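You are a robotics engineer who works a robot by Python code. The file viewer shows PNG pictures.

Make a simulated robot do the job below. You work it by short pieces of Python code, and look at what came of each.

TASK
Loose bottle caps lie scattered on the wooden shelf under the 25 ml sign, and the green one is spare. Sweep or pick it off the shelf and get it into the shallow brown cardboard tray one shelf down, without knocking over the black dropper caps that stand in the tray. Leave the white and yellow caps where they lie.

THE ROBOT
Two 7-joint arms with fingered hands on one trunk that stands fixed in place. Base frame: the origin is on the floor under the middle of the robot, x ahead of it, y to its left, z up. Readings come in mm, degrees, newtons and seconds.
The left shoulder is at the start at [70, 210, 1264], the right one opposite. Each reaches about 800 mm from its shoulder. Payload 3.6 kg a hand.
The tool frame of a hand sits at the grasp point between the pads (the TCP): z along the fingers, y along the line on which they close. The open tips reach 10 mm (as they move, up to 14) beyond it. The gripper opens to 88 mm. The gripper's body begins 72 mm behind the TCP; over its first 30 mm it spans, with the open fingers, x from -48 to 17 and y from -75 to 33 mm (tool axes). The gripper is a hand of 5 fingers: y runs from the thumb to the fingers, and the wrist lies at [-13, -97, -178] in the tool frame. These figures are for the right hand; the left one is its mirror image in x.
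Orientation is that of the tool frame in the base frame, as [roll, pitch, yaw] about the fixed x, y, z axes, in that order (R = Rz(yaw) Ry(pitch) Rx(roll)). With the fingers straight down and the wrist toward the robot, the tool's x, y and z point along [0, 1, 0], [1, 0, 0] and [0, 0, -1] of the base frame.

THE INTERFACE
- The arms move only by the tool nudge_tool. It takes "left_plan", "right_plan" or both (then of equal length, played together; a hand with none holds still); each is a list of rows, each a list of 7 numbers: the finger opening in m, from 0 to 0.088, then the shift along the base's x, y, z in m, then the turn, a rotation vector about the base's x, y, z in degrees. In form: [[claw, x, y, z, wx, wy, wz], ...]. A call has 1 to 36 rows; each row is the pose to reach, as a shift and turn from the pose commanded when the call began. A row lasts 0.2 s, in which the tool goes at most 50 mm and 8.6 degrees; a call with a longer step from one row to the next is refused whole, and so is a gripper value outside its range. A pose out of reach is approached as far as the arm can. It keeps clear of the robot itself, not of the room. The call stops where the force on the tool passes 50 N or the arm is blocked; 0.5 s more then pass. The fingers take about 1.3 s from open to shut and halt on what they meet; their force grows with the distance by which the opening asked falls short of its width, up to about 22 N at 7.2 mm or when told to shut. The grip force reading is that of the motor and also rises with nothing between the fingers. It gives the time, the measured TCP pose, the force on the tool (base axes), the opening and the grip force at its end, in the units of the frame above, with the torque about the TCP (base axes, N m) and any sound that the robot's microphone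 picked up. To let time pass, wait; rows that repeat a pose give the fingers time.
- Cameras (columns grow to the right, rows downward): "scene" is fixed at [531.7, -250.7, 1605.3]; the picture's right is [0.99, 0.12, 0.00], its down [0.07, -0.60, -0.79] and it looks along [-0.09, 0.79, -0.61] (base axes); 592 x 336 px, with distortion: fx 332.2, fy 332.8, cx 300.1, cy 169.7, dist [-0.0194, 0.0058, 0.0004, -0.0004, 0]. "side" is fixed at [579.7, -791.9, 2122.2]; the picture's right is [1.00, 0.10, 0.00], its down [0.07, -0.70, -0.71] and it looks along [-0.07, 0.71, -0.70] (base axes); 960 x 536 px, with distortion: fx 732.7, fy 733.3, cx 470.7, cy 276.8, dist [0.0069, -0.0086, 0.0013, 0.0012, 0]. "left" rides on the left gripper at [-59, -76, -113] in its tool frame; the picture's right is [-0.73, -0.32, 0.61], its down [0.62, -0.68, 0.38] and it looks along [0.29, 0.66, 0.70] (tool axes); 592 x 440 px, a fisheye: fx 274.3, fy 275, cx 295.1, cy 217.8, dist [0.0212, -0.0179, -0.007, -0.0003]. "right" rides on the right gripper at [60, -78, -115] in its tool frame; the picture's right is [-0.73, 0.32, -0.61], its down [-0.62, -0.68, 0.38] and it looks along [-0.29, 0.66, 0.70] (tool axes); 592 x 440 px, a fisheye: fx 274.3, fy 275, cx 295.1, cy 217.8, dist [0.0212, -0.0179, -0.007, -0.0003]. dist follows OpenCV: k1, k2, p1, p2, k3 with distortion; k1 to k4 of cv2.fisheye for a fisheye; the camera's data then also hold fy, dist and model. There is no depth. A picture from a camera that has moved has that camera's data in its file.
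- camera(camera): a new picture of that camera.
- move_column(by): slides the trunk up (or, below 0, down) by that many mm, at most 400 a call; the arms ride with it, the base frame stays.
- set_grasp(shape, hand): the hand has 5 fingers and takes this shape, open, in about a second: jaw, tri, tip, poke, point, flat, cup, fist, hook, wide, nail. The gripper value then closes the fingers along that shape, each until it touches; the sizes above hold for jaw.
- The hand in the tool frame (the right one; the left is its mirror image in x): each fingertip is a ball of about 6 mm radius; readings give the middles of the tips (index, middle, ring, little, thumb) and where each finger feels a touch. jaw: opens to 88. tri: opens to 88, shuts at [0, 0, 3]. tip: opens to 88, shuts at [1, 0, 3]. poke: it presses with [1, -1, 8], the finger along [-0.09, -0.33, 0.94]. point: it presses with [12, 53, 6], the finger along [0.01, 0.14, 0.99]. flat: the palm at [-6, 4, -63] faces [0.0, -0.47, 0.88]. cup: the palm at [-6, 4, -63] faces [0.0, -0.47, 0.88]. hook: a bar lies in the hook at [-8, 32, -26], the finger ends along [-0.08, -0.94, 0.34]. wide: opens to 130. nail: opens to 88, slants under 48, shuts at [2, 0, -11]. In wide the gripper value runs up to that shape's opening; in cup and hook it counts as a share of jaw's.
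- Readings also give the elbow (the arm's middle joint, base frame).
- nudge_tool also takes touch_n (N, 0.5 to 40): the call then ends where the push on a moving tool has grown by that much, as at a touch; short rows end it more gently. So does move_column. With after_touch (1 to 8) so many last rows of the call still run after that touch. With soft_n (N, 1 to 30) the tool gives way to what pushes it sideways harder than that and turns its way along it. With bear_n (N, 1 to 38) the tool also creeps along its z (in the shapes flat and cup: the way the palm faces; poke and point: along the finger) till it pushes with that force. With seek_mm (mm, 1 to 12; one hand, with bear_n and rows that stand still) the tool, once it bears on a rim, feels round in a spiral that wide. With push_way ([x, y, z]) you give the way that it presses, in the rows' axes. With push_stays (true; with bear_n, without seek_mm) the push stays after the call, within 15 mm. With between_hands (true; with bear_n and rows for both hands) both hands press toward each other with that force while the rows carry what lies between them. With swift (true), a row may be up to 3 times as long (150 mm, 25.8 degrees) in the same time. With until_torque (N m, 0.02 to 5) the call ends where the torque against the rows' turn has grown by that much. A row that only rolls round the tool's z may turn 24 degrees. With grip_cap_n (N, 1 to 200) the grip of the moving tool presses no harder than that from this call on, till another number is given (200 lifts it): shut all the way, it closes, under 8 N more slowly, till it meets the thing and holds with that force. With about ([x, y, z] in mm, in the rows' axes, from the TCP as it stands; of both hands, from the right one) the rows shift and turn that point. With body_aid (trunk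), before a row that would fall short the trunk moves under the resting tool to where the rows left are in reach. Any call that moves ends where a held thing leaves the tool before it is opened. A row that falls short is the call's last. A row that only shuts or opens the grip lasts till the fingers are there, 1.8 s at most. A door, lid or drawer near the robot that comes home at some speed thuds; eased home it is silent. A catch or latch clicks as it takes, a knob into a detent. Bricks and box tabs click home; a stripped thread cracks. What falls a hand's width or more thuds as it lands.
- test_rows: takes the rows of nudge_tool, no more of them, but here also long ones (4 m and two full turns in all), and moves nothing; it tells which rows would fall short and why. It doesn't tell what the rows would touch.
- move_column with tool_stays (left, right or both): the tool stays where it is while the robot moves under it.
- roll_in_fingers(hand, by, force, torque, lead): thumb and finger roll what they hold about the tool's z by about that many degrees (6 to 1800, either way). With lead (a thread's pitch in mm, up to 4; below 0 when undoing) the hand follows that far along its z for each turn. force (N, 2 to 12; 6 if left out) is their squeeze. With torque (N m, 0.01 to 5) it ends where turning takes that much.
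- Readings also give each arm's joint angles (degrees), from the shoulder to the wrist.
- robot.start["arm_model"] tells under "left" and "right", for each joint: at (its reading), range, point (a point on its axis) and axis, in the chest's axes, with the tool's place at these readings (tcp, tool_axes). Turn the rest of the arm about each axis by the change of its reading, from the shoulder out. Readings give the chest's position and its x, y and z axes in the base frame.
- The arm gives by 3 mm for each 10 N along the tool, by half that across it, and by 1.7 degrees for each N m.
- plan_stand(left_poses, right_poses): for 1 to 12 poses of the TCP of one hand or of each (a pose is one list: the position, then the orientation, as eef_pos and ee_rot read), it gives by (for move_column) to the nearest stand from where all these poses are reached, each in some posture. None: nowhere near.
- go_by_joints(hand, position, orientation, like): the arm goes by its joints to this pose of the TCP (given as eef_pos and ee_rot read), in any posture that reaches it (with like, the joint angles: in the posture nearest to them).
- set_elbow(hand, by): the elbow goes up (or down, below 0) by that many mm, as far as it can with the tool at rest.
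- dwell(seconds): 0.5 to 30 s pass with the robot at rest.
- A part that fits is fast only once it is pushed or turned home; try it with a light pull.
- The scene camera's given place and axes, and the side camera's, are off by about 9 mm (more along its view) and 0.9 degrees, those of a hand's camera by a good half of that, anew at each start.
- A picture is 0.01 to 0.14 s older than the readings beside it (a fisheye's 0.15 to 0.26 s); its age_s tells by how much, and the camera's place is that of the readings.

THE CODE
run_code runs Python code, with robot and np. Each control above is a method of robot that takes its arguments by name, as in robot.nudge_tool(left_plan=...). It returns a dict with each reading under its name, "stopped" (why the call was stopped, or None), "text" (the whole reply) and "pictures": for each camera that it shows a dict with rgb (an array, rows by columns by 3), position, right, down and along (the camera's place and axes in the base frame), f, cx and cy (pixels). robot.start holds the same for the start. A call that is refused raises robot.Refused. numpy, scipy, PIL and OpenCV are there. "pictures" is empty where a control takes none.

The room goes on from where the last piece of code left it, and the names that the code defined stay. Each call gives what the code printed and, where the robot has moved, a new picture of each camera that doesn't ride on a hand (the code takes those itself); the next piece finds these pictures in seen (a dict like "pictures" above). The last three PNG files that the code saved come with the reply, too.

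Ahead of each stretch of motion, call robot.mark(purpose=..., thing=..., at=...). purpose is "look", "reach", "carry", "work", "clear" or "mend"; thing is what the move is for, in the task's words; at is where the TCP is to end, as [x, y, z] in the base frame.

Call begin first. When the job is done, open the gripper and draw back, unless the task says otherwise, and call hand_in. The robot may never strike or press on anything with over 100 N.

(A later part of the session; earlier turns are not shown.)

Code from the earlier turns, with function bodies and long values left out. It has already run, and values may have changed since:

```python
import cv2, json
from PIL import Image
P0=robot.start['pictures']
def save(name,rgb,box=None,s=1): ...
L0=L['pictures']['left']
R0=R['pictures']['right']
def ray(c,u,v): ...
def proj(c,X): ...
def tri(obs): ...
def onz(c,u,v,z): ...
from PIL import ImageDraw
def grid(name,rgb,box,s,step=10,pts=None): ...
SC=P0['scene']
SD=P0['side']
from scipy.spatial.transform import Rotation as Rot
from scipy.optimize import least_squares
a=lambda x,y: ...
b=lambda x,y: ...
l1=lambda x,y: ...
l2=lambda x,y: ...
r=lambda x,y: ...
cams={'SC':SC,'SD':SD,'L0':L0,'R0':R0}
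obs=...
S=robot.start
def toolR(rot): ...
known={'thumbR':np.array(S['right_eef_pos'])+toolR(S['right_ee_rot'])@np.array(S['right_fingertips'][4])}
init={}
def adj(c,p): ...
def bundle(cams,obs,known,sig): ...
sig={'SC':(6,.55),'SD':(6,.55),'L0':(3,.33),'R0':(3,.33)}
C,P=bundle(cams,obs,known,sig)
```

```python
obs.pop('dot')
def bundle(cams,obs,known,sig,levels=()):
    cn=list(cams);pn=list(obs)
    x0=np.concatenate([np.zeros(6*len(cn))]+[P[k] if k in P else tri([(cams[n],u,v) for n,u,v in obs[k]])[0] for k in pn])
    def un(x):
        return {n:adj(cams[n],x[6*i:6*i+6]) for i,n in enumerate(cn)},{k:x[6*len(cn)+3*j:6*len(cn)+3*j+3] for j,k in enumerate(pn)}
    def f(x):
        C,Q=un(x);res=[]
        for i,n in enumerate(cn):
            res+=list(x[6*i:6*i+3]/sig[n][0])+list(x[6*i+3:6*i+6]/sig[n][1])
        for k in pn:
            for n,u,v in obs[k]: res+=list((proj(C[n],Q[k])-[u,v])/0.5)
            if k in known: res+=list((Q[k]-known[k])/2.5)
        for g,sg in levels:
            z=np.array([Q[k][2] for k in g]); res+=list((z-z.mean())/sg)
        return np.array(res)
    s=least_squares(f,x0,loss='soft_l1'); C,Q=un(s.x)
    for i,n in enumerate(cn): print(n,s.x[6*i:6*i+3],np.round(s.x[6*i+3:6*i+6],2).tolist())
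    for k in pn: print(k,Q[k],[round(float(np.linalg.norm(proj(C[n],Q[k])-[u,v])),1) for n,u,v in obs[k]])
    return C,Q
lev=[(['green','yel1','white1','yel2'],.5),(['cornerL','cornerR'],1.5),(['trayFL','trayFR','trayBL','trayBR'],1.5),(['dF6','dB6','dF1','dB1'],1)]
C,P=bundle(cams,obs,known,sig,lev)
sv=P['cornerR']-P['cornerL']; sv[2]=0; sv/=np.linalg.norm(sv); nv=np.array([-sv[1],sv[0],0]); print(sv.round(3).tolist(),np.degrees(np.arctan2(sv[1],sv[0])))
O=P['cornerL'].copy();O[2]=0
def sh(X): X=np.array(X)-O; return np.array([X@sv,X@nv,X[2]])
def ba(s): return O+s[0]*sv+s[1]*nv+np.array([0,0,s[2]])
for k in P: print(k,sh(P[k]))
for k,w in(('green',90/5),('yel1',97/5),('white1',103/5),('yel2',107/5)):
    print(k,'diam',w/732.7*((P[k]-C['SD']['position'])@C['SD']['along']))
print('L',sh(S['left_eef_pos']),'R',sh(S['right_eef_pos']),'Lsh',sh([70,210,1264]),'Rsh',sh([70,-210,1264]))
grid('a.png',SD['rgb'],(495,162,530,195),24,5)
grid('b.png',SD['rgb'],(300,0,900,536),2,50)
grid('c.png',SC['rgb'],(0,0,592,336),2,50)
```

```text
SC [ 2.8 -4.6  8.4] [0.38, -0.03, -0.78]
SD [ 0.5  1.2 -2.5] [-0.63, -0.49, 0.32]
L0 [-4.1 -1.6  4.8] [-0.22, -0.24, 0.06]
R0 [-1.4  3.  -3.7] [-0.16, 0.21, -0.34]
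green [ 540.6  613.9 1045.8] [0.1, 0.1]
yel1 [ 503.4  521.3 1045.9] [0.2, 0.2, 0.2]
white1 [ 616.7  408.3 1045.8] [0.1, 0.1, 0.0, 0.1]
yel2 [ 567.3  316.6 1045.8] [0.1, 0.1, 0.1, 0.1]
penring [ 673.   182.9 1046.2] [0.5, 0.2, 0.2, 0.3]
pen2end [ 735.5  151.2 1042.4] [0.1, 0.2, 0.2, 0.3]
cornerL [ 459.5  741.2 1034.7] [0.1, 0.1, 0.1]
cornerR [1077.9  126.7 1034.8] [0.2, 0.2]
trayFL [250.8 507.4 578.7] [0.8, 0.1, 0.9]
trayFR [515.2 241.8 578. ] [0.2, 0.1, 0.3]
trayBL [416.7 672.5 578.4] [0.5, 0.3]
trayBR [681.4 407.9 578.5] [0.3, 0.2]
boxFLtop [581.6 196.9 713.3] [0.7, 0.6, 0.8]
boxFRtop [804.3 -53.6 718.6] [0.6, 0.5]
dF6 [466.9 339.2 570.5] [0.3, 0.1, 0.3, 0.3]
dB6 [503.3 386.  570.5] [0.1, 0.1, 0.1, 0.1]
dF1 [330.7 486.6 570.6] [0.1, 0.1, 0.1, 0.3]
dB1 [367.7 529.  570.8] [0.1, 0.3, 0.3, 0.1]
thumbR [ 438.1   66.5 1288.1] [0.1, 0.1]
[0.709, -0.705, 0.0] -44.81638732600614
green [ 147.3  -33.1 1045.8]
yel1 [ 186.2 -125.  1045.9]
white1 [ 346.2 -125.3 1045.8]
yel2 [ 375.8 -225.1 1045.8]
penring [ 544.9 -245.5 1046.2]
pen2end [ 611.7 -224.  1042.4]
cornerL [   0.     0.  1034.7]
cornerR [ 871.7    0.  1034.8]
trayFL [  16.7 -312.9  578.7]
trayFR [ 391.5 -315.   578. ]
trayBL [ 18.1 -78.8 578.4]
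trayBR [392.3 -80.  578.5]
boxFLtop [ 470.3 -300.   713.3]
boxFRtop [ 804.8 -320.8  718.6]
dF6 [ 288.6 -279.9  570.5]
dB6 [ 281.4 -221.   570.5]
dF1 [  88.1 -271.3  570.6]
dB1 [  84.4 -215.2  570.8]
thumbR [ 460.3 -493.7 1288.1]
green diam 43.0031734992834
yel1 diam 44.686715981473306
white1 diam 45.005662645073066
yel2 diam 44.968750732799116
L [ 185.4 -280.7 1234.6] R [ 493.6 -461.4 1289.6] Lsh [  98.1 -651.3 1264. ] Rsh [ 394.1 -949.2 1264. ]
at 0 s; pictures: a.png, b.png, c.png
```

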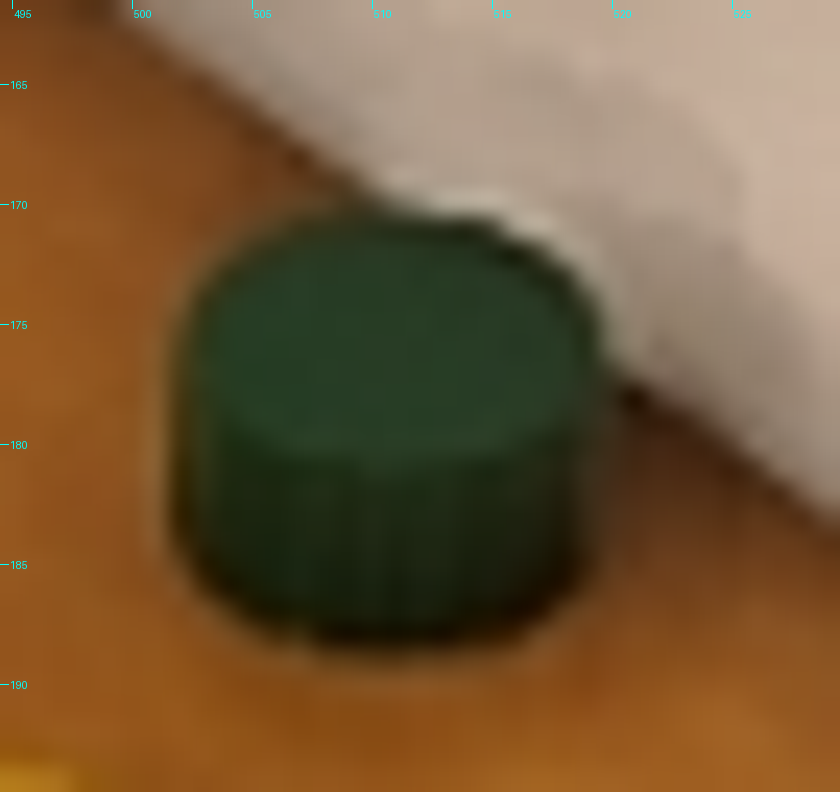

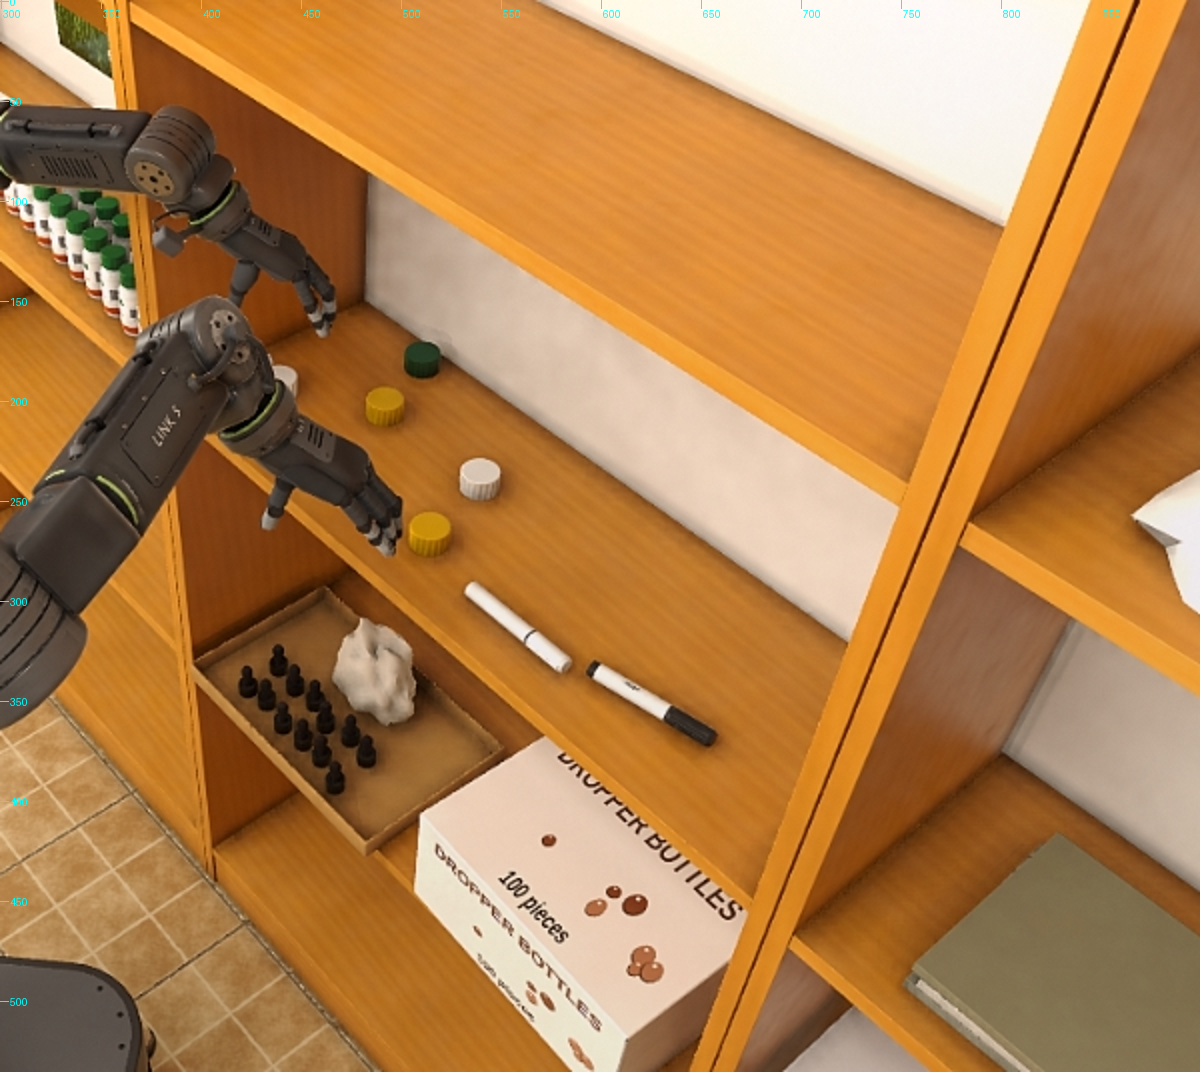

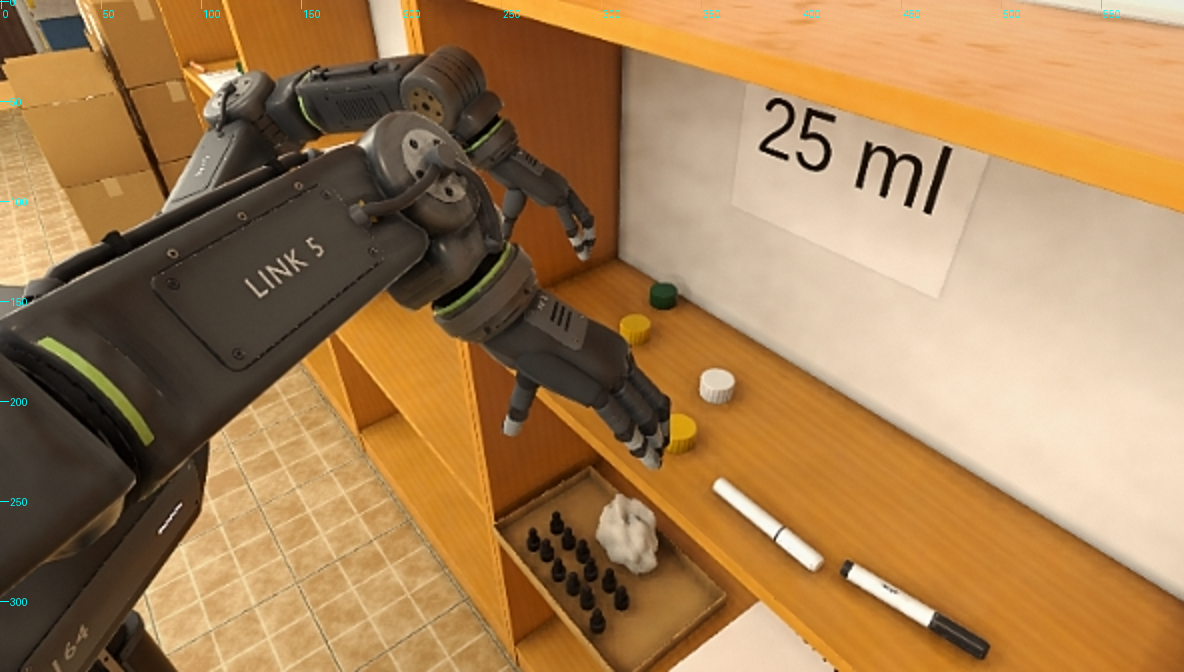

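```python
def onn(c,u,v,n):
    o,d=ray(c,u,v); t=(n-(o-O)@nv)/(d@nv); return o+t*d
def ons(c,u,v,s):
    o,d=ray(c,u,v); t=(s-(o-O)@sv)/(d@sv); return o+t*d
zs=1034.5
print('front edge top')
for n,u,v in [b(330,600),b(700,900),b(1000,1168),a(500,815),a(1000,1243),l2(915,100),l2(790,650),l1(965,300),r(400,572),r(900,562)]:
    print(n,sh(onz(C[n],u,v,zs)))
nf=-305
bb=lambda x,y:('SD',300+x/2-.5,y/2-.5); cc=lambda x,y:('SC',x/2-.5,y/2-.5)
print('upper board front face')
for n,u,v in [bb(133,22),bb(133,3),bb(900,505),bb(903,482),bb(500,255),cc(1183,212),cc(1183,160),cc(620,45),cc(470,2)]:
    print(n,sh(onn(C[n],u,v,nf)))
print('white2',sh(onz(C['L0'],*l2(448,619)[1:],1046)))
print('paper')
for n,u,v in [b(432,1040),b(640,1060),b(570,1160),b(630,1135),b(505,897)]:
    print(n,sh(onz(C[n],u,v,575)),sh(onz(C[n],u,v,610)))
for n,u,v in [r(227,645),r(150,718),r(63,650)]:
    print(n,sh(onz(C[n],u,v,575)),sh(onz(C[n],u,v,610)))
print('tray bottom FR',sh(onn(C['SD'],*b(515,1490)[1:],-315)))
print('box bottom',sh(ons(C['R0'],*r(487,855)[1:],470)), sh(ons(C['L0'],*l2(1090,38)[1:],470)))
print('dropper top/bottom',sh(onn(C['SD'],*b(438,1254)[1:],-280)),sh(onn(C['SD'],*b(438,1322)[1:],-280)))
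# cylinder fit of the green cap
def cyl(c,cen,rad,h):
    t=np.linspace(0,2*np.pi,40); pts=[]
    for z in (-h/2,h/2):
        pts+=[proj(c,cen+[rad*np.cos(q),rad*np.sin(q),z]) for q in t]
    return pts
grid('a.png',SD['rgb'],(475,162,555,255),12,5,cyl(C['SD'],P['green'],21.5,24)+cyl(C['SD'],P['yel1'],22,24)+cyl(C['SD'],P['white1'],22,24))
grid('b.png',SC['rgb'],(300,132,370,205),14,5,cyl(C['SC'],P['green'],21.5,24)+cyl(C['SC'],P['yel1'],22,24)+cyl(C['SC'],P['white1'],22,24))
AM=S['arm_model']['left']
def fk(q,chest=None,axes=None,AM=AM):
    chest=np.array(S['chest position']) if chest is None else np.array(chest)
    A=np.array(S['chest axes']).T if axes is None else np.array(axes).T
    Rm=np.eye(3);t=np.zeros(3);pts=[]
    for i in range(7):
        p=np.array(AM['point'][i]);ax=np.array(AM['axis'][i]);ax/=np.linalg.norm(ax)
        pts.append(Rm@p+t)
        Ri=Rot.from_rotvec(ax*np.radians(q[i]-AM['at'][i])).as_matrix()
        t=t+Rm@(p-Ri@p);Rm=Rm@Ri
    tcp=Rm@np.array(AM['tcp'])+t; TR=Rm@np.array(AM['tool_axes']).T
    return chest+A@tcp, A@TR, np.array([chest+A@p for p in pts])
print(fk(S['left_joint angles']))
```

```text
front edge top
SD [ 233.5 -298.1 1034.5]
SD [ 465.7 -291.1 1034.5]
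SD [ 637.3 -294.6 1034.5]
SC [ 374.6 -305.1 1034.5]
SC [ 606.5 -299.  1034.5]
L0 [ 266.5 -297.8 1034.5]
L0 [ 101.7 -300.8 1034.5]
L0 [ 565.5 -300.8 1034.5]
R0 [ 406.9 -298.8 1034.5]
R0 [ 607.5 -300.2 1034.5]
upper board front face
SD [  10.2 -305.  1493.6]
SD [  13.5 -305.  1513.2]
SD [ 871.4 -305.  1496.2]
SD [ 868.1 -305.  1513.2]
SD [ 511.7 -305.  1493.6]
SC [ 714.6 -305.  1490.6]
SC [ 705.6 -305.  1510.5]
SC [ 349.9 -305.  1488.9]
SC [ 125.9 -305.  1487.6]
white2 [  75.4 -194.7 1046. ]
paper
SD [ 154.1 -174.8  575. ] [ 177.1 -193.5  610. ]
SD [236.8 -95.2 575. ] [ 257.9 -115.8  610. ]
SD [ 265.3 -170.2  575. ] [ 285.7 -189.   610. ]
SD [ 272.7 -134.   575. ] [ 292.9 -153.7  610. ]
SD [ 97.8 -75.3 575. ] [121.9 -96.3 610. ]
R0 [ 276.4 -134.5  575. ] [ 281.4 -148.7  610. ]
R0 [ 209.4 -185.8  575. ] [ 217.3 -198.   610. ]
R0 [ 127.7 -130.3  575. ] [ 139.  -144.7  610. ]
tray bottom FR [ 392.9 -315.   550.8]
box bottom [ 470.  -304.4  564.2] [ 470.  -304.4  552.3]
dropper top/bottom [ 288.4 -280.   608.2] [ 288.7 -280.   550.2]
(array([ 391.2,  409.6, 1237.8]), array([[-0.,  1.,  0.],
       [ 1.,  0., -0.],
       [-0.,  0., -1.]]), array([[  70.7,  142.1, 1264.5],
       [  70.7,  210. , 1264.5],
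       [  48.1,  296.9, 1285.2],
       [  22. ,  503.7, 1344.3],
       [ 114.3,  495. , 1374.8],
       [ 293.9,  422.1, 1415.4],
       [ 327.1,  422.2, 1371.5]]))
at 0 s; pictures: a.png, b.png
```

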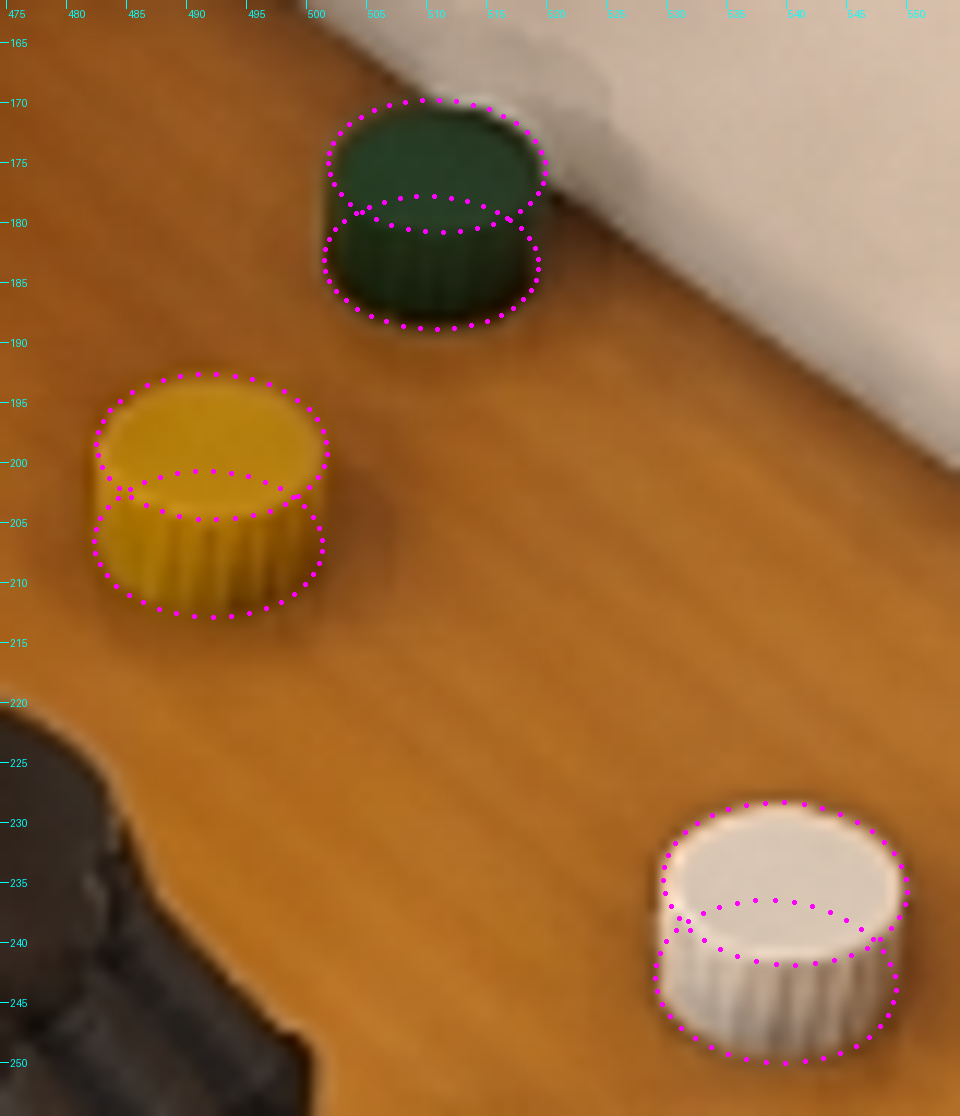

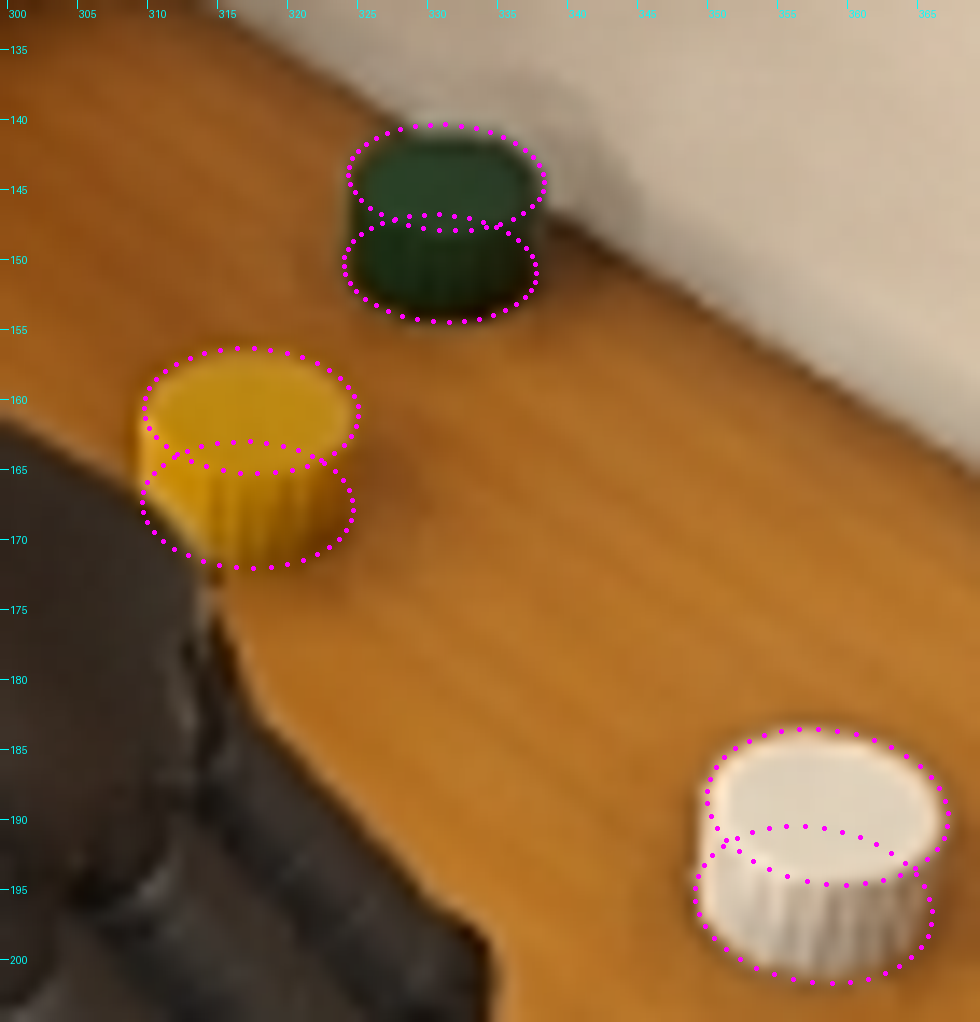

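```python
up=np.array([0,0,1.])
def ori(psi,beta,gam=0):
    # psi: pinch line turned from +n toward -s; beta: lean about the pinch line (hand toward its little finger); gam: lean about x (fingers forward)
    y=np.cos(np.radians(psi))*nv-np.sin(np.radians(psi))*sv; z=-up; x=np.cross(y,z)
    R0_=np.column_stack([x,y,z])
    return R0_@Rot.from_euler('y',-beta,degrees=True).as_matrix()@Rot.from_euler('x',-gam,degrees=True).as_matrix()
def shd(v): return np.array([v@sv,v@nv,v[2]])
print(shd(ori(75,25)[:,2]).round(2).tolist(), shd(ori(0,0,20)[:,2]).round(2).tolist())
lo=np.array(AM['range'])[:,0];hi=np.array(AM['range'])[:,1]
def ik(p,Rt,q0,chest=None,w=0.02,qref=None):
    qref=np.array(q0,float) if qref is None else qref
    def f(q):
        t,Rq,_=fk(q,chest); return np.concatenate([t-p,5*np.degrees(Rot.from_matrix(Rq@Rt.T).as_rotvec()),w*(q-qref)])
    s=least_squares(f,np.clip(q0,lo+1,hi-1),bounds=(lo+.5,hi-.5)); return s.x,np.linalg.norm(f(s.x)[:6])
q0=np.array(S['left_joint angles'])
G=P['green'].copy()
for psi,beta in [(45,25),(60,25),(75,25),(90,30),(75,35),(60,35)]:
    Rt=ori(psi,beta)
    q,e=ik(G,Rt,q0); _,_,pts=fk(q)
    print(psi,beta,q,round(e,1),'elbow',sh(pts[3]),'wrist',sh(pts[5]),'cam',sh(G+Rt@[-59,-76,-113]))
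def rows_to(cur_p,cur_R,poses,g):
    out=[]
    for i,(p,Rt) in enumerate(poses):
        gi=g[i] if hasattr(g,'__len__') else g
        out.append([float(gi)]+list((np.array(p)-cur_p)/1000)+list(np.degrees(Rot.from_matrix(Rt@cur_R.T).as_rotvec())))
    return [[float(x) for x in r_] for r_ in out]
pL=np.array(S['left_eef_pos']);RL=toolR(S['left_ee_rot'])
for psi,beta in [(60,25),(75,25),(75,35)]:
    Rt=ori(psi,beta)
    t=robot.test_rows(left_plan=rows_to(pL,RL,[(G-60*Rt[:,2],Rt),(G,Rt)],0.06)); print(psi,beta,t['text'])
```

```text
[0.11, 0.41, -0.91] [0.0, 0.34, -0.94]
45 25 [ 41.2  71.7 -37.3  80.1  36.  -73.4 105.1] 0.0 elbow [ -37.6 -383.3 1194.7] wrist [ 154.6 -162.8 1201.6] cam [ 205.   -82.8 1173.2]
60 25 [ 67.1  70.9 -70.4  76.3  39.8 -80.5 123.3] 0.0 elbow [ -14.3 -366.8 1224.4] wrist [ 187.8 -156.5 1201.6] cam [ 215.9  -66.2 1173.2]
75 25 [ 100.1   63.  -118.8   68.7   57.6  -80.5  141.9] 0.1 elbow [  29.1 -350.9 1279.2] wrist [ 218.4 -141.7 1201.6] cam [ 222.1  -47.3 1173.2]
90 30 [ 106.6   53.  -137.8   62.    70.9  -80.5  158.4] 0.0 elbow [  74.6 -345.7 1301.1] wrist [ 244.1 -132.9 1193.5] cam [ 223.3  -38.5 1173.2]
75 35 [  92.5   68.3 -108.7   77.2   44.6  -80.5  152.1] 0.1 elbow [   3.8 -357.6 1261.2] wrist [ 211.7 -166.6 1184.2] cam [ 216.4  -68.7 1172.2]
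60 35 [ 37.7  69.4 -35.3  83.6  25.9 -79.  126.6] 0.0 elbow [ -32.8 -384.7 1181.3] wrist [ 175.  -178.8 1184.2] cam [ 204.8  -85.4 1172.2]
60 25 every row is in reach
left fingertips at the last pose, as now bent (base frame): [[531.0, 662.0, 1048.0], [519.0, 659.0, 1041.0], [506.0, 656.0, 1038.0], [488.0, 649.0, 1047.0], [552.0, 565.0, 1047.0]]
75 25 every row is in reach
left fingertips at the last pose, as now bent (base frame): [[519.0, 658.0, 1048.0], [508.0, 653.0, 1041.0], [496.0, 646.0, 1038.0], [481.0, 635.0, 1047.0], [564.0, 570.0, 1047.0]]
75 35 every row is in reach
left fingertips at the last pose, as now bent (base frame): [[519.0, 658.0, 1049.0], [509.0, 653.0, 1040.0], [497.0, 647.0, 1034.0], [481.0, 635.0, 1040.0], [565.0, 570.0, 1047.0]]
at 0 s; pictures: scene, side
```

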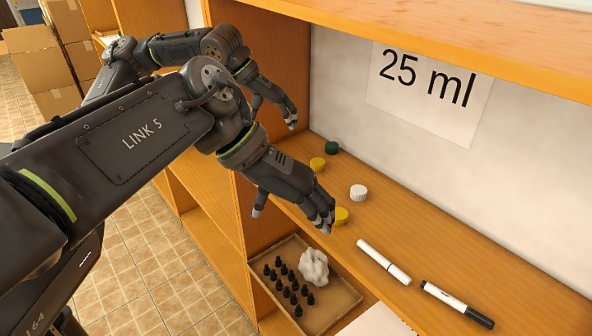

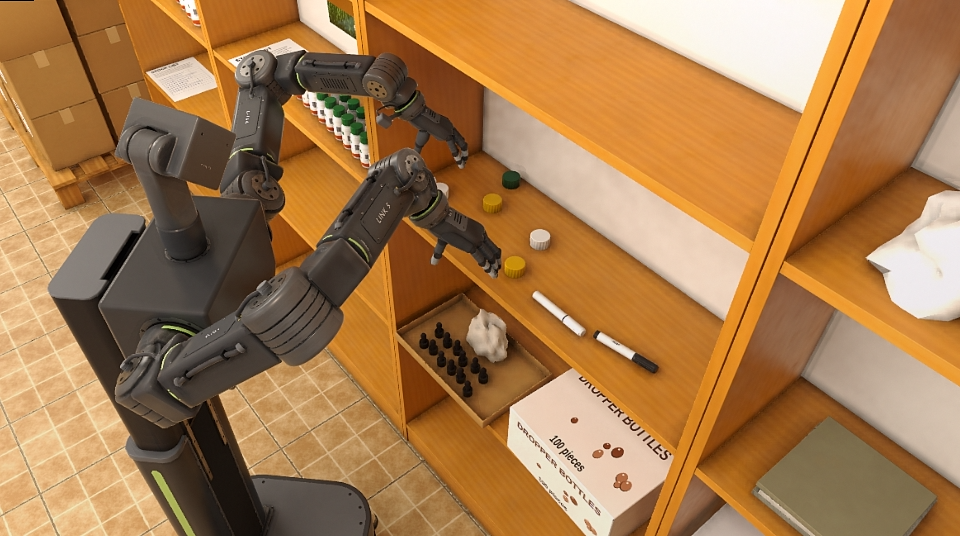

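```python
boxes={'panelL':([-42,-302,0],[0,20,2200]),'wall':([-900,0,0],[900,20,2200]),'shelf':([0,-300,1014],[872,0,1034.5]),
'upper':([0,-300,1491],[872,0,1513]),'lower':([0,-300,530],[872,0,551]),'box':([468,-322,551],[810,-60,718]),'panelR':([872,-302,0],[914,20,2200]),
'leftbay':([-900,-300,0],[-42,0,2200])}
def dbox(p,bx):
    l,h=np.array(bx[0]),np.array(bx[1]); d=np.maximum(np.maximum(l-p,p-h),0); return np.linalg.norm(d)
def spheres(q,chest=None):
    t,Rq,p=fk(q,chest); out=[]
    a3=p[2]-p[1]; a3/=np.linalg.norm(a3)
    for u in np.linspace(0,1,6): out.append(('upper',p[2]+u*(p[3]-p[2]),52))
    out.append(('elbow',p[3],65))
    for u in np.linspace(0,1,3): out.append(('fore0',p[3]+u*(p[4]-p[3]),55))
    for u in np.linspace(0,1,7): out.append(('fore',p[4]+u*(p[5]-p[4]),48))
    out.append(('wrist',p[5],55)); out.append(('w2',p[6],48))
    out.append(('cam',t+Rq@[-59,-76,-113],28))
    return out
def clear(q,chest=None):
    best=(1e9,)
    for n,c_,r_ in spheres(q,chest):
        s_=sh(c_)
        for k,bx in boxes.items():
            d=dbox(s_,bx)-r_
            if d<best[0]: best=(round(d),n,k)
    return best
def family(p,Rt,chest,qs):
    out=[]
    q=qs.copy()
    for q3 in range(-20,-147,-15):
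        def f(x):
            qq=np.insert(x,2,q3); t,Rq,_=fk(qq,chest); return np.concatenate([t-p,5*np.degrees(Rot.from_matrix(Rq@Rt.T).as_rotvec())])
        s=least_squares(f,np.delete(q,2)); q=np.insert(s.x,2,q3)
        ok=np.all(q>lo)&np.all(q<hi)
        if s.cost<1: out.append((q.copy(),ok))
    return out
ch0=np.array(S['chest position'])
print('start',clear(q0))
for dz in (0,100):
  for psi,beta in [(60,20),(70,25),(75,20)]:
    Rt=ori(psi,beta); ch=ch0+[0,0,dz]
    print('dz',dz,psi,beta)
    for q,ok in family(G,Rt,ch,np.array([40,70,-30,80,30,-75,110.])):
        print('   ',q,ok,sh(fk(q,ch)[2][3]),clear(q,ch))
```

```text
start (32, 'wrist', 'upper')
dz 0 60 20
    [ 41.9  55.2 -20.   71.9  16.3 -93.  101. ] False [  26.3 -375.4 1146.6] (2, 'fore0', 'panelL')
    [ 48.   61.3 -35.   71.9  26.1 -90.4 107.7] False [  11.1 -369.5 1173.9] (-13, 'fore0', 'panelL')
    [ 56.1  65.3 -50.   71.9  33.6 -87.5 112.7] False [   3.5 -365.5 1197.3] (-20, 'fore0', 'panelL')
    [ 65.5  67.7 -65.   71.9  39.5 -84.8 116.4] False [   0.1 -362.6 1217.4] (-24, 'fore0', 'panelL')
    [ 75.6  68.9 -80.   71.9  44.6 -82.  119.5] False [  -0.7 -360.5 1235.3] (-26, 'fore0', 'panelL')
    [ 86.   69.  -95.   71.9  49.4 -79.1 122.2] True [   0.6 -358.9 1252.4] (-26, 'fore0', 'panelL')
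    [  96.2   68.2 -110.    71.9   54.2  -76.   124.7] True [   3.9 -357.6 1269.7] (-24, 'fore0', 'panelL')
    [ 105.9   66.2 -125.    71.9   59.4  -72.3  127.2] True [   9.8 -356.6 1288.3] (-19, 'fore0', 'panelL')
    [ 114.5   62.8 -140.    71.9   65.5  -67.6  129.8] True [  19.8 -356.2 1309.3] (-11, 'fore0', 'panelL')
dz 0 70 25
    [ 42.2  53.  -20.   71.7  11.1 -96.1 111.8] False [  36.2 -375.8 1140.2] (11, 'fore0', 'panelL')
    [ 48.   59.3 -35.   71.7  21.7 -94.  118.9] False [  20.3 -368.9 1167.8] (-4, 'fore0', 'panelL')
    [ 55.9  63.4 -50.   71.7  29.8 -91.5 124.2] False [  12.1 -364.1 1191.9] (-13, 'fore0', 'panelL')
    [ 65.1  65.9 -65.   71.7  36.3 -88.8 128.3] False [   8.5 -360.6 1212.8] (-17, 'fore0', 'panelL')
    [ 75.   67.1 -80.   71.7  42.  -86.1 131.6] False [   7.8 -358.1 1231.7] (-18, 'fore0', 'panelL')
    [ 85.1  67.3 -95.   71.7  47.2 -83.2 134.6] False [   9.3 -356.2 1249.7] (-18, 'fore0', 'panelL')
    [  95.1   66.4 -110.    71.7   52.4  -80.   137.3] True [  13.  -354.8 1267.9] (-15, 'fore0', 'panelL')
    [ 104.6   64.4 -125.    71.7   58.1  -76.1  140.1] True [  19.6 -353.8 1287.3] (-10, 'elbow', 'panelL')
    [ 113.    60.8 -140.    71.7   64.7  -71.3  142.8] True [  30.6 -353.5 1308.8] (-5, 'elbow', 'panelL')
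dz 0 75 20
    [  48.6   48.3  -20.    63.3    6.4 -100.7  108.6] False [  67.2 -368.4 1145.2] (9, 'cam', 'wall')
    [ 53.5  54.2 -35.   63.3  18.6 -99.2 115.5] False [  50.2 -361.8 1168.9] (9, 'cam', 'wall')
    [ 60.3  58.3 -50.   63.3  28.5 -96.9 120.9] False [  40.4 -357.1 1191.5] (3, 'elbow', 'panelL')
    [ 68.3  60.9 -65.   63.3  36.9 -94.2 125.2] False [  35.5 -353.7 1212.2] (-2, 'elbow', 'panelL')
    [ 77.   62.2 -80.   63.3  44.2 -91.2 128.7] False [  33.9 -351.3 1231.6] (-5, 'elbow', 'panelL')
    [ 86.   62.4 -95.   63.3  51.1 -87.9 131.6] False [  35.1 -349.6 1250.3] (-6, 'elbow', 'panelL')
    [  94.9   61.4 -110.    63.3   58.   -84.3  134.3] False [  39.  -348.5 1269.1] (-4, 'elbow', 'panelL')
    [ 103.2   59.3 -125.    63.3   65.3  -80.   136.6] True [  46.2 -348.1 1288.7] (0, 'elbow', 'panelL')
    [ 110.4   55.7 -140.    63.3   73.6  -74.8  138.6] True [  57.9 -348.6 1309.3] (9, 'cam', 'wall')
dz 100 60 20
    [ 34.7  49.8 -20.   63.8  12.1 -81.  106.1] False [  36.9 -390.7 1211.1] (17, 'fore0', 'panelL')
    [ 39.7  55.7 -35.   63.8  21.7 -79.  112.8] True [  24.4 -380.7 1236.1] (2, 'fore0', 'panelL')
    [ 46.7  59.7 -50.   63.8  29.5 -76.5 118.1] True [  18.6 -372.6 1258.8] (-6, 'fore0', 'panelL')
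    [ 54.8  62.2 -65.   63.8  36.1 -73.8 122.4] True [  17.3 -366.1 1278.9] (-11, 'fore0', 'panelL')
    [ 63.7  63.5 -80.   63.8  42.  -71.  126. ] True [  18.9 -360.8 1297.3] (-11, 'fore0', 'panelL')
    [ 72.9  63.7 -95.   63.8  47.5 -68.  129.3] True [  23.  -356.2 1314.6] (-9, 'fore0', 'panelL')
    [  81.9   62.8 -110.    63.8   53.1  -64.6  132.3] True [  29.6 -352.2 1331.7] (-7, 'elbow', 'panelL')
    [  90.4   60.7 -125.    63.8   59.1  -60.7  135.3] True [  39.5 -348.7 1349.2] (-4, 'elbow', 'panelL')
    [  97.8   57.2 -140.    63.8   66.   -55.9  138.3] True [  54.  -345.9 1367.3] (5, 'elbow', 'panelL')
dz 100 70 25
    [ 35.3  47.5 -20.   63.    7.  -84.2 117.4] False [  47.6 -391.8 1205.4] (26, 'cam', 'wall')
    [ 40.2  53.4 -35.   63.   17.3 -82.7 124.2] False [  34.6 -381.  1230.1] (11, 'fore0', 'panelL')
    [ 46.9  57.6 -50.   63.   25.8 -80.6 129.8] True [  28.4 -372.2 1252.9] (3, 'fore0', 'panelL')
    [ 54.8  60.2 -65.   63.   33.  -78.1 134.3] True [  26.8 -365.2 1273.5] (-1, 'fore0', 'panelL')
    [ 63.4  61.5 -80.   63.   39.5 -75.3 138.1] True [  28.5 -359.5 1292.4] (-2, 'fore0', 'panelL')
    [ 72.3  61.7 -95.   63.   45.5 -72.3 141.5] True [  32.8 -354.6 1310.3] (-3, 'elbow', 'panelL')
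    [  81.1   60.8 -110.    63.    51.6  -68.9  144.7] True [  39.9 -350.5 1327.9] (-2, 'elbow', 'panelL')
    [  89.3   58.6 -125.    63.    58.2  -64.9  147.8] True [  50.4 -347.  1345.8] (3, 'elbow', 'panelL')
    [  96.5   55.  -140.    63.    65.7  -60.   150.8] True [  65.6 -344.4 1364.1] (13, 'elbow', 'panelL')
dz 100 75 20
    [ 42.2  43.5 -20.   54.1   4.1 -88.4 114.6] False [  78.4 -383.2 1213. ] (9, 'cam', 'wall')
    [ 46.2  48.8 -35.   54.1  15.9 -87.3 120.8] False [  65.  -374.  1233.2] (9, 'cam', 'wall')
    [ 51.8  52.7 -50.   54.1  26.  -85.4 126. ] False [  57.7 -366.3 1253.3] (9, 'cam', 'wall')
    [ 58.5  55.2 -65.   54.1  35.  -82.9 130.3] False [  55.  -359.9 1272.5] (9, 'cam', 'wall')
    [ 66.   56.6 -80.   54.1  43.2 -80.  133.9] True [  55.7 -354.7 1290.6] (9, 'cam', 'wall')
    [ 73.7  56.7 -95.   54.1  51.  -76.7 137. ] True [  59.5 -350.4 1308.1] (9, 'cam', 'wall')
    [  81.2   55.8 -110.    54.1   58.9  -73.   139.6] True [  66.2 -346.9 1325.1] (9, 'cam', 'wall')
    [  88.3   53.7 -125.    54.1   67.3  -68.7  141.9] True [  76.3 -344.3 1341.9] (9, 'cam', 'wall')
    [  94.3   50.3 -140.    54.1   76.7  -63.6  143.7] True [  90.7 -342.8 1358.2] (9, 'cam', 'wall')
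at 0 s; pictures: none, as the robot has not moved
```

```python
def overlay(name,c,items,box,s):
    im=Image.fromarray(np.asarray(c['rgb']).astype(np.uint8)).crop(box); im=im.resize((im.width*s,im.height*s),Image.BICUBIC); d=ImageDraw.Draw(im)
    for X,rad,col in items:
        p=proj(c,X); x=(p[0]-box[0]+.5)*s;y=(p[1]-box[1]+.5)*s; rr=max(2,rad*c['f']/((X-c['position'])@c['along'])*s)
        d.ellipse([x-rr,y-rr,x+rr,y+rr],outline=col)
    im.save(name)
t,Rq,p=fk(q0); tr,Rr,pr=fk(S['right_joint angles'],AM=S['arm_model']['right'])
it=[(x,42,(0,255,255)) for x in p[2:]]+[(x,0,(255,0,255)) for x in p[2:]]+[(pL+RL@[-59,-76,-113],20,(0,255,0))]
it+=[(ba([s_,-300,z]),0,(255,0,0)) for s_ in(0,-40) for z in range(1000,1600,50)]
overlay('a.png',C['SD'],it,(200,20,490,220),5)
it=[(x,42,(0,255,255)) for x in pr[2:]]+[(x,0,(255,0,255)) for x in pr[2:]]
overlay('b.png',C['SD'],it,(100,130,520,440),3)
```

```text
at 0 s; pictures: a.png, b.png
```

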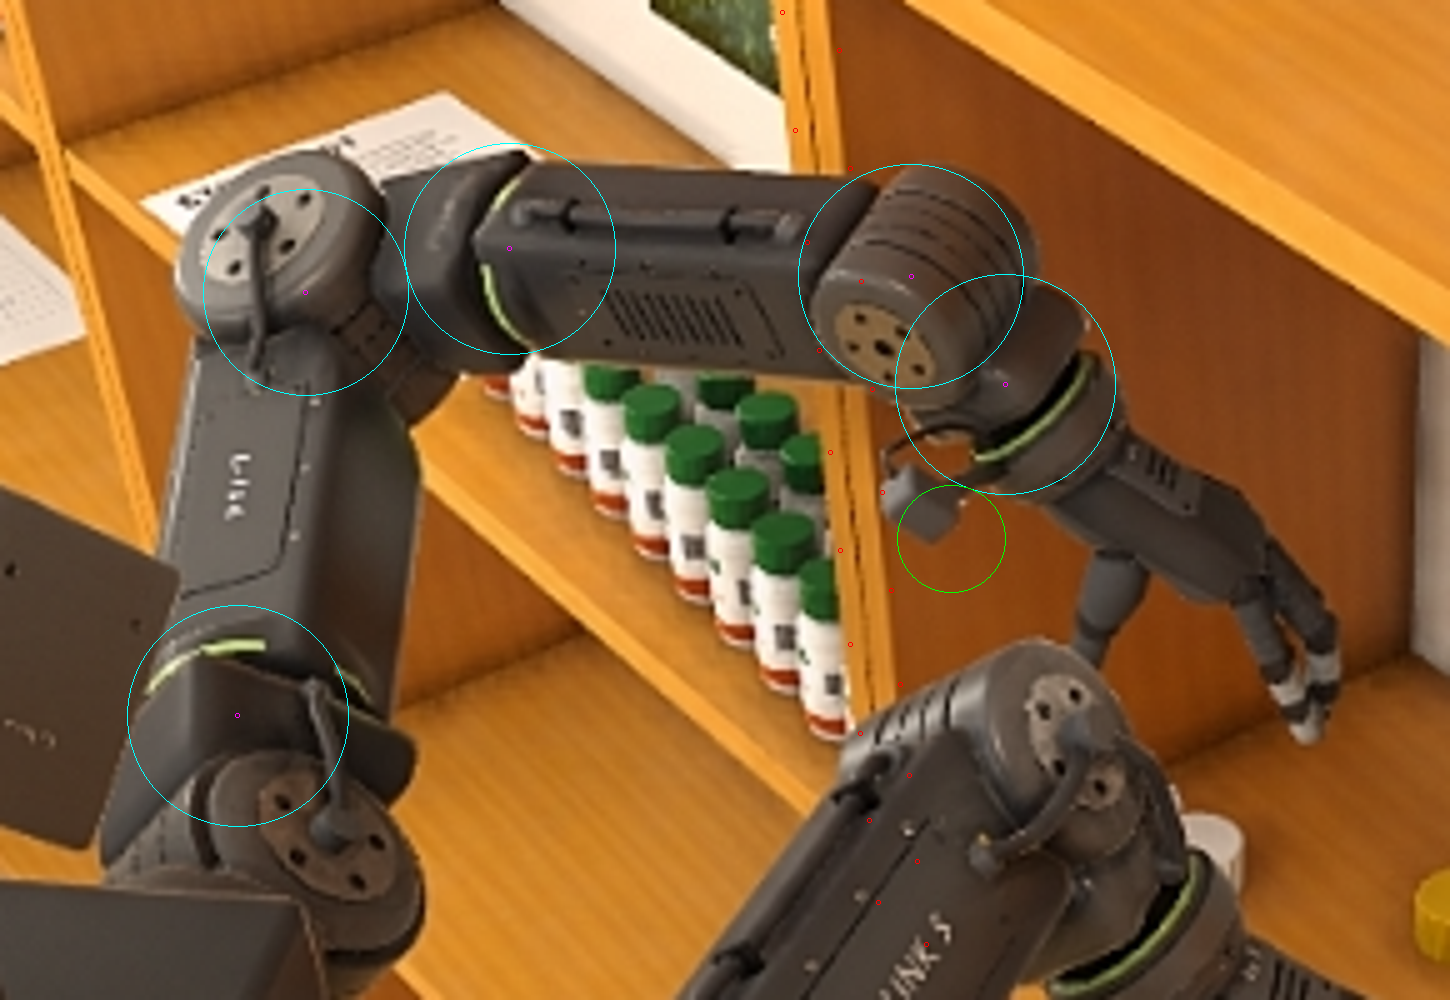

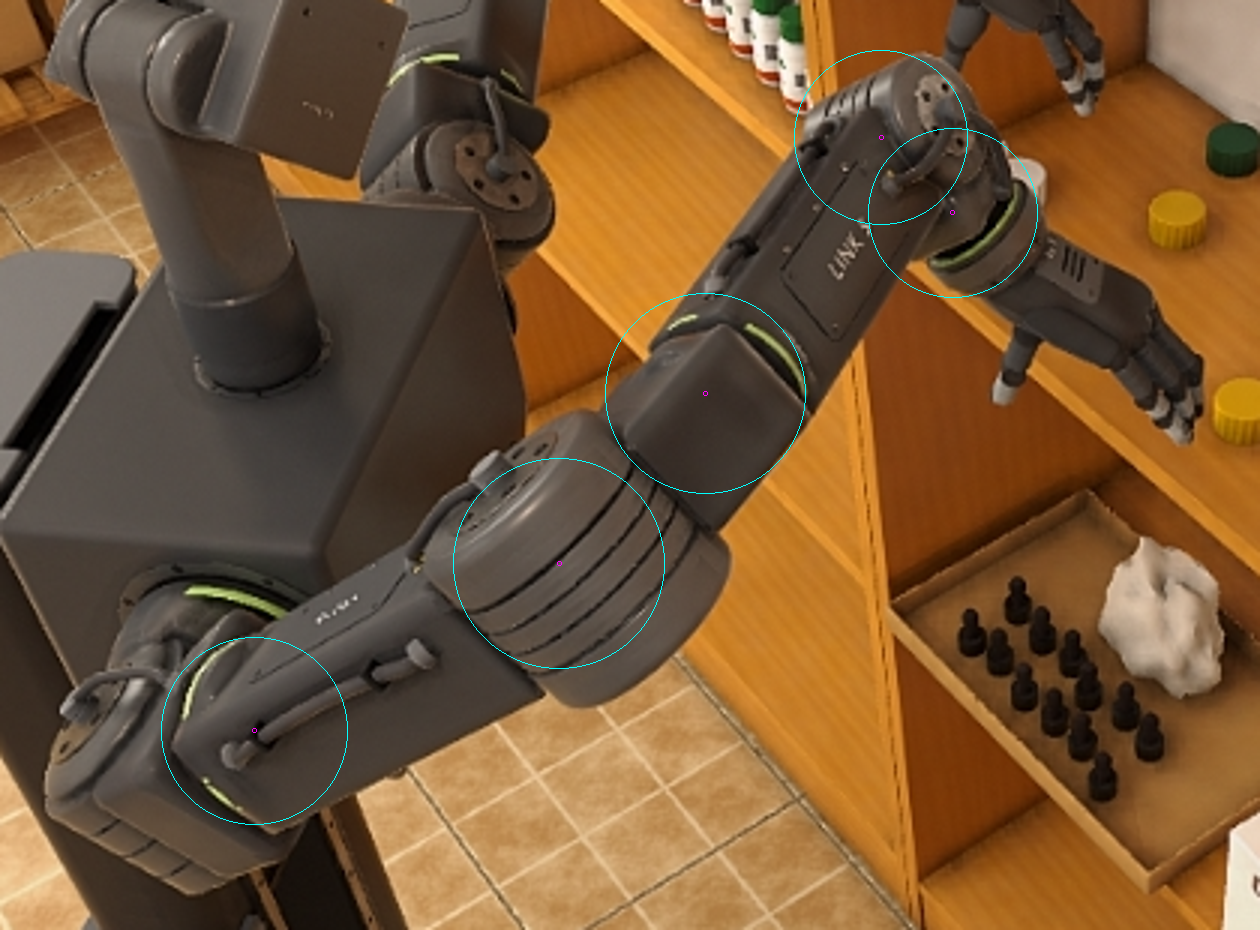

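```python
boxes['panelL']=([-44,-306,0],[0,20,2200]); boxes['leftbay']=([-900,-306,0],[-42,0,2200])
def fkax(q):
    A=np.array(S['chest axes']).T;Rm=np.eye(3);axs=[]
    for i in range(7):
        ax=np.array(AM['axis'][i]);ax/=np.linalg.norm(ax); axs.append(A@Rm@ax)
        Rm=Rm@Rot.from_rotvec(ax*np.radians(q[i]-AM['at'][i])).as_matrix()
    return axs
def spheres(q,chest=None):
    t,Rq,p=fk(q,chest); out=[]; ax=fkax(q)
    for u in np.linspace(0,.85,6): out.append(('upper',p[2]+u*(p[3]-p[2]),54))
    e1=np.cross(ax[3],[.3,.5,.8]);e1/=np.linalg.norm(e1);e2=np.cross(ax[3],e1)
    for h in(-46,0,46):
        for a_ in np.arange(0,2*np.pi,np.pi/6): out.append(('elbow',p[3]+h*ax[3]+36*(np.cos(a_)*e1+np.sin(a_)*e2),12))
    for u in (.5,.75,1): out.append(('fore0',p[3]+u*(p[4]-p[3]),47))
    for u in np.linspace(0,1,7): out.append(('fore',p[4]+u*(p[5]-p[4]),45))
    out.append(('wrist',p[5],55)); out.append(('w2',p[6],48))
    return out
def hand_sph(g):
    h=g/2+6
    return [('cam',[-63,-85,-123],21),('itip',[-5,h,2],6.5),('iPIP',[-9,h+6,-35],10),('iMCP',[-11,38,-80],12),('ttip',[0,-h,2],7),('tmid',[-3,-h-6,-40],12),('tbase',[-8,-30,-85],16),('flange',[13,-62,-131],46)]
def hclear(p,Rt,g):
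    return min((round(-sh(p+Rt@np.array(c_))[1]-r_),n) for n,c_,r_ in hand_sph(g))
def clear(q,chest=None):
    sp=spheres(q,chest); Cn=np.array([sh(c_) for _,c_,_ in sp]); rr=np.array([r_ for *_,r_ in sp]); best=(1e9,)
    for k,(l,h) in boxes.items():
        d=np.linalg.norm(np.maximum(np.maximum(np.array(l)-Cn,Cn-np.array(h)),0),axis=1)-rr; i=d.argmin()
        if d[i]<best[0]: best=(round(d[i]),sp[i][0],k)
    return best
Gg=G+[0,0,2]
for dz in (60,120):
  for psi,beta in [(60,15),(65,15),(70,20),(75,20),(80,25),(90,25),(90,30)]:
    Rt=ori(psi,beta); ch=ch0+[0,0,dz]
    F=[(q,clear(q,ch)) for q,ok in family(Gg,Rt,ch,np.array([40,70,-30,80,30,-75,110.])) if ok]
    print('dz',dz,psi,beta,'hand',hclear(Gg,Rt,62),[(int(q[2]),int(q[5]),c_[0]) for q,c_ in F], F[0][0][3].round() if F else '')
```

```text
dz 60 60 15 hand (2, 'iPIP') [(-80, -78, -2), (-95, -75, 0), (-110, -71, 5), (-125, -67, 2), (-140, -62, 4)] 63.0
dz 60 65 15 hand (5, 'iPIP') [(-95, -78, 10), (-110, -74, 9), (-125, -70, 7), (-140, -65, 9)] 60.0
dz 60 70 20 hand (9, 'itip') [(-95, -78, 9), (-110, -75, 8), (-125, -71, 6), (-140, -66, 8)] 63.0
dz 60 75 20 hand (12, 'itip') [(-110, -77, 11), (-125, -73, 10), (-140, -68, 16)] 59.0
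dz 60 80 25 hand (15, 'itip') [(-110, -79, 11), (-125, -74, 10), (-140, -69, 17)] 61.0
dz 60 90 25 hand (7, 'cam') [(-125, -79, 34), (-140, -74, 43)] 52.0
dz 60 90 30 hand (19, 'cam') [(-125, -78, 24), (-140, -73, 33)] 57.0
dz 120 60 15 hand (2, 'iPIP') [(-35, -79, 21), (-50, -77, 14), (-65, -74, 12), (-80, -71, 13), (-95, -68, 16), (-110, -64, 14), (-125, -60, 13), (-140, -55, 17)] 56.0
dz 120 65 15 hand (5, 'iPIP') [(-50, -79, 20), (-65, -77, 18), (-80, -74, 24), (-95, -71, 24), (-110, -67, 20), (-125, -63, 19), (-140, -58, 26)] 53.0
dz 120 70 20 hand (9, 'itip') [(-50, -80, 19), (-65, -77, 17), (-80, -75, 21), (-95, -71, 23), (-110, -68, 19), (-125, -64, 18), (-140, -59, 24)] 55.0
dz 120 75 20 hand (12, 'itip') [(-65, -80, 26), (-80, -77, 31), (-95, -74, 29), (-110, -70, 25), (-125, -66, 27), (-140, -61, 36)] 51.0
dz 120 80 25 hand (15, 'itip') [(-80, -78, 32), (-95, -75, 30), (-110, -72, 26), (-125, -67, 27), (-140, -62, 37)] 53.0
dz 120 90 25 hand (7, 'cam') [(-95, -79, 53), (-110, -76, 53), (-125, -72, 53), (-140, -67, 53)] 42.0
dz 120 90 30 hand (19, 'cam') [(-95, -79, 45), (-110, -76, 42), (-125, -71, 45), (-140, -67, 56)] 48.0
at 0 s; pictures: none, as the robot has not moved
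```

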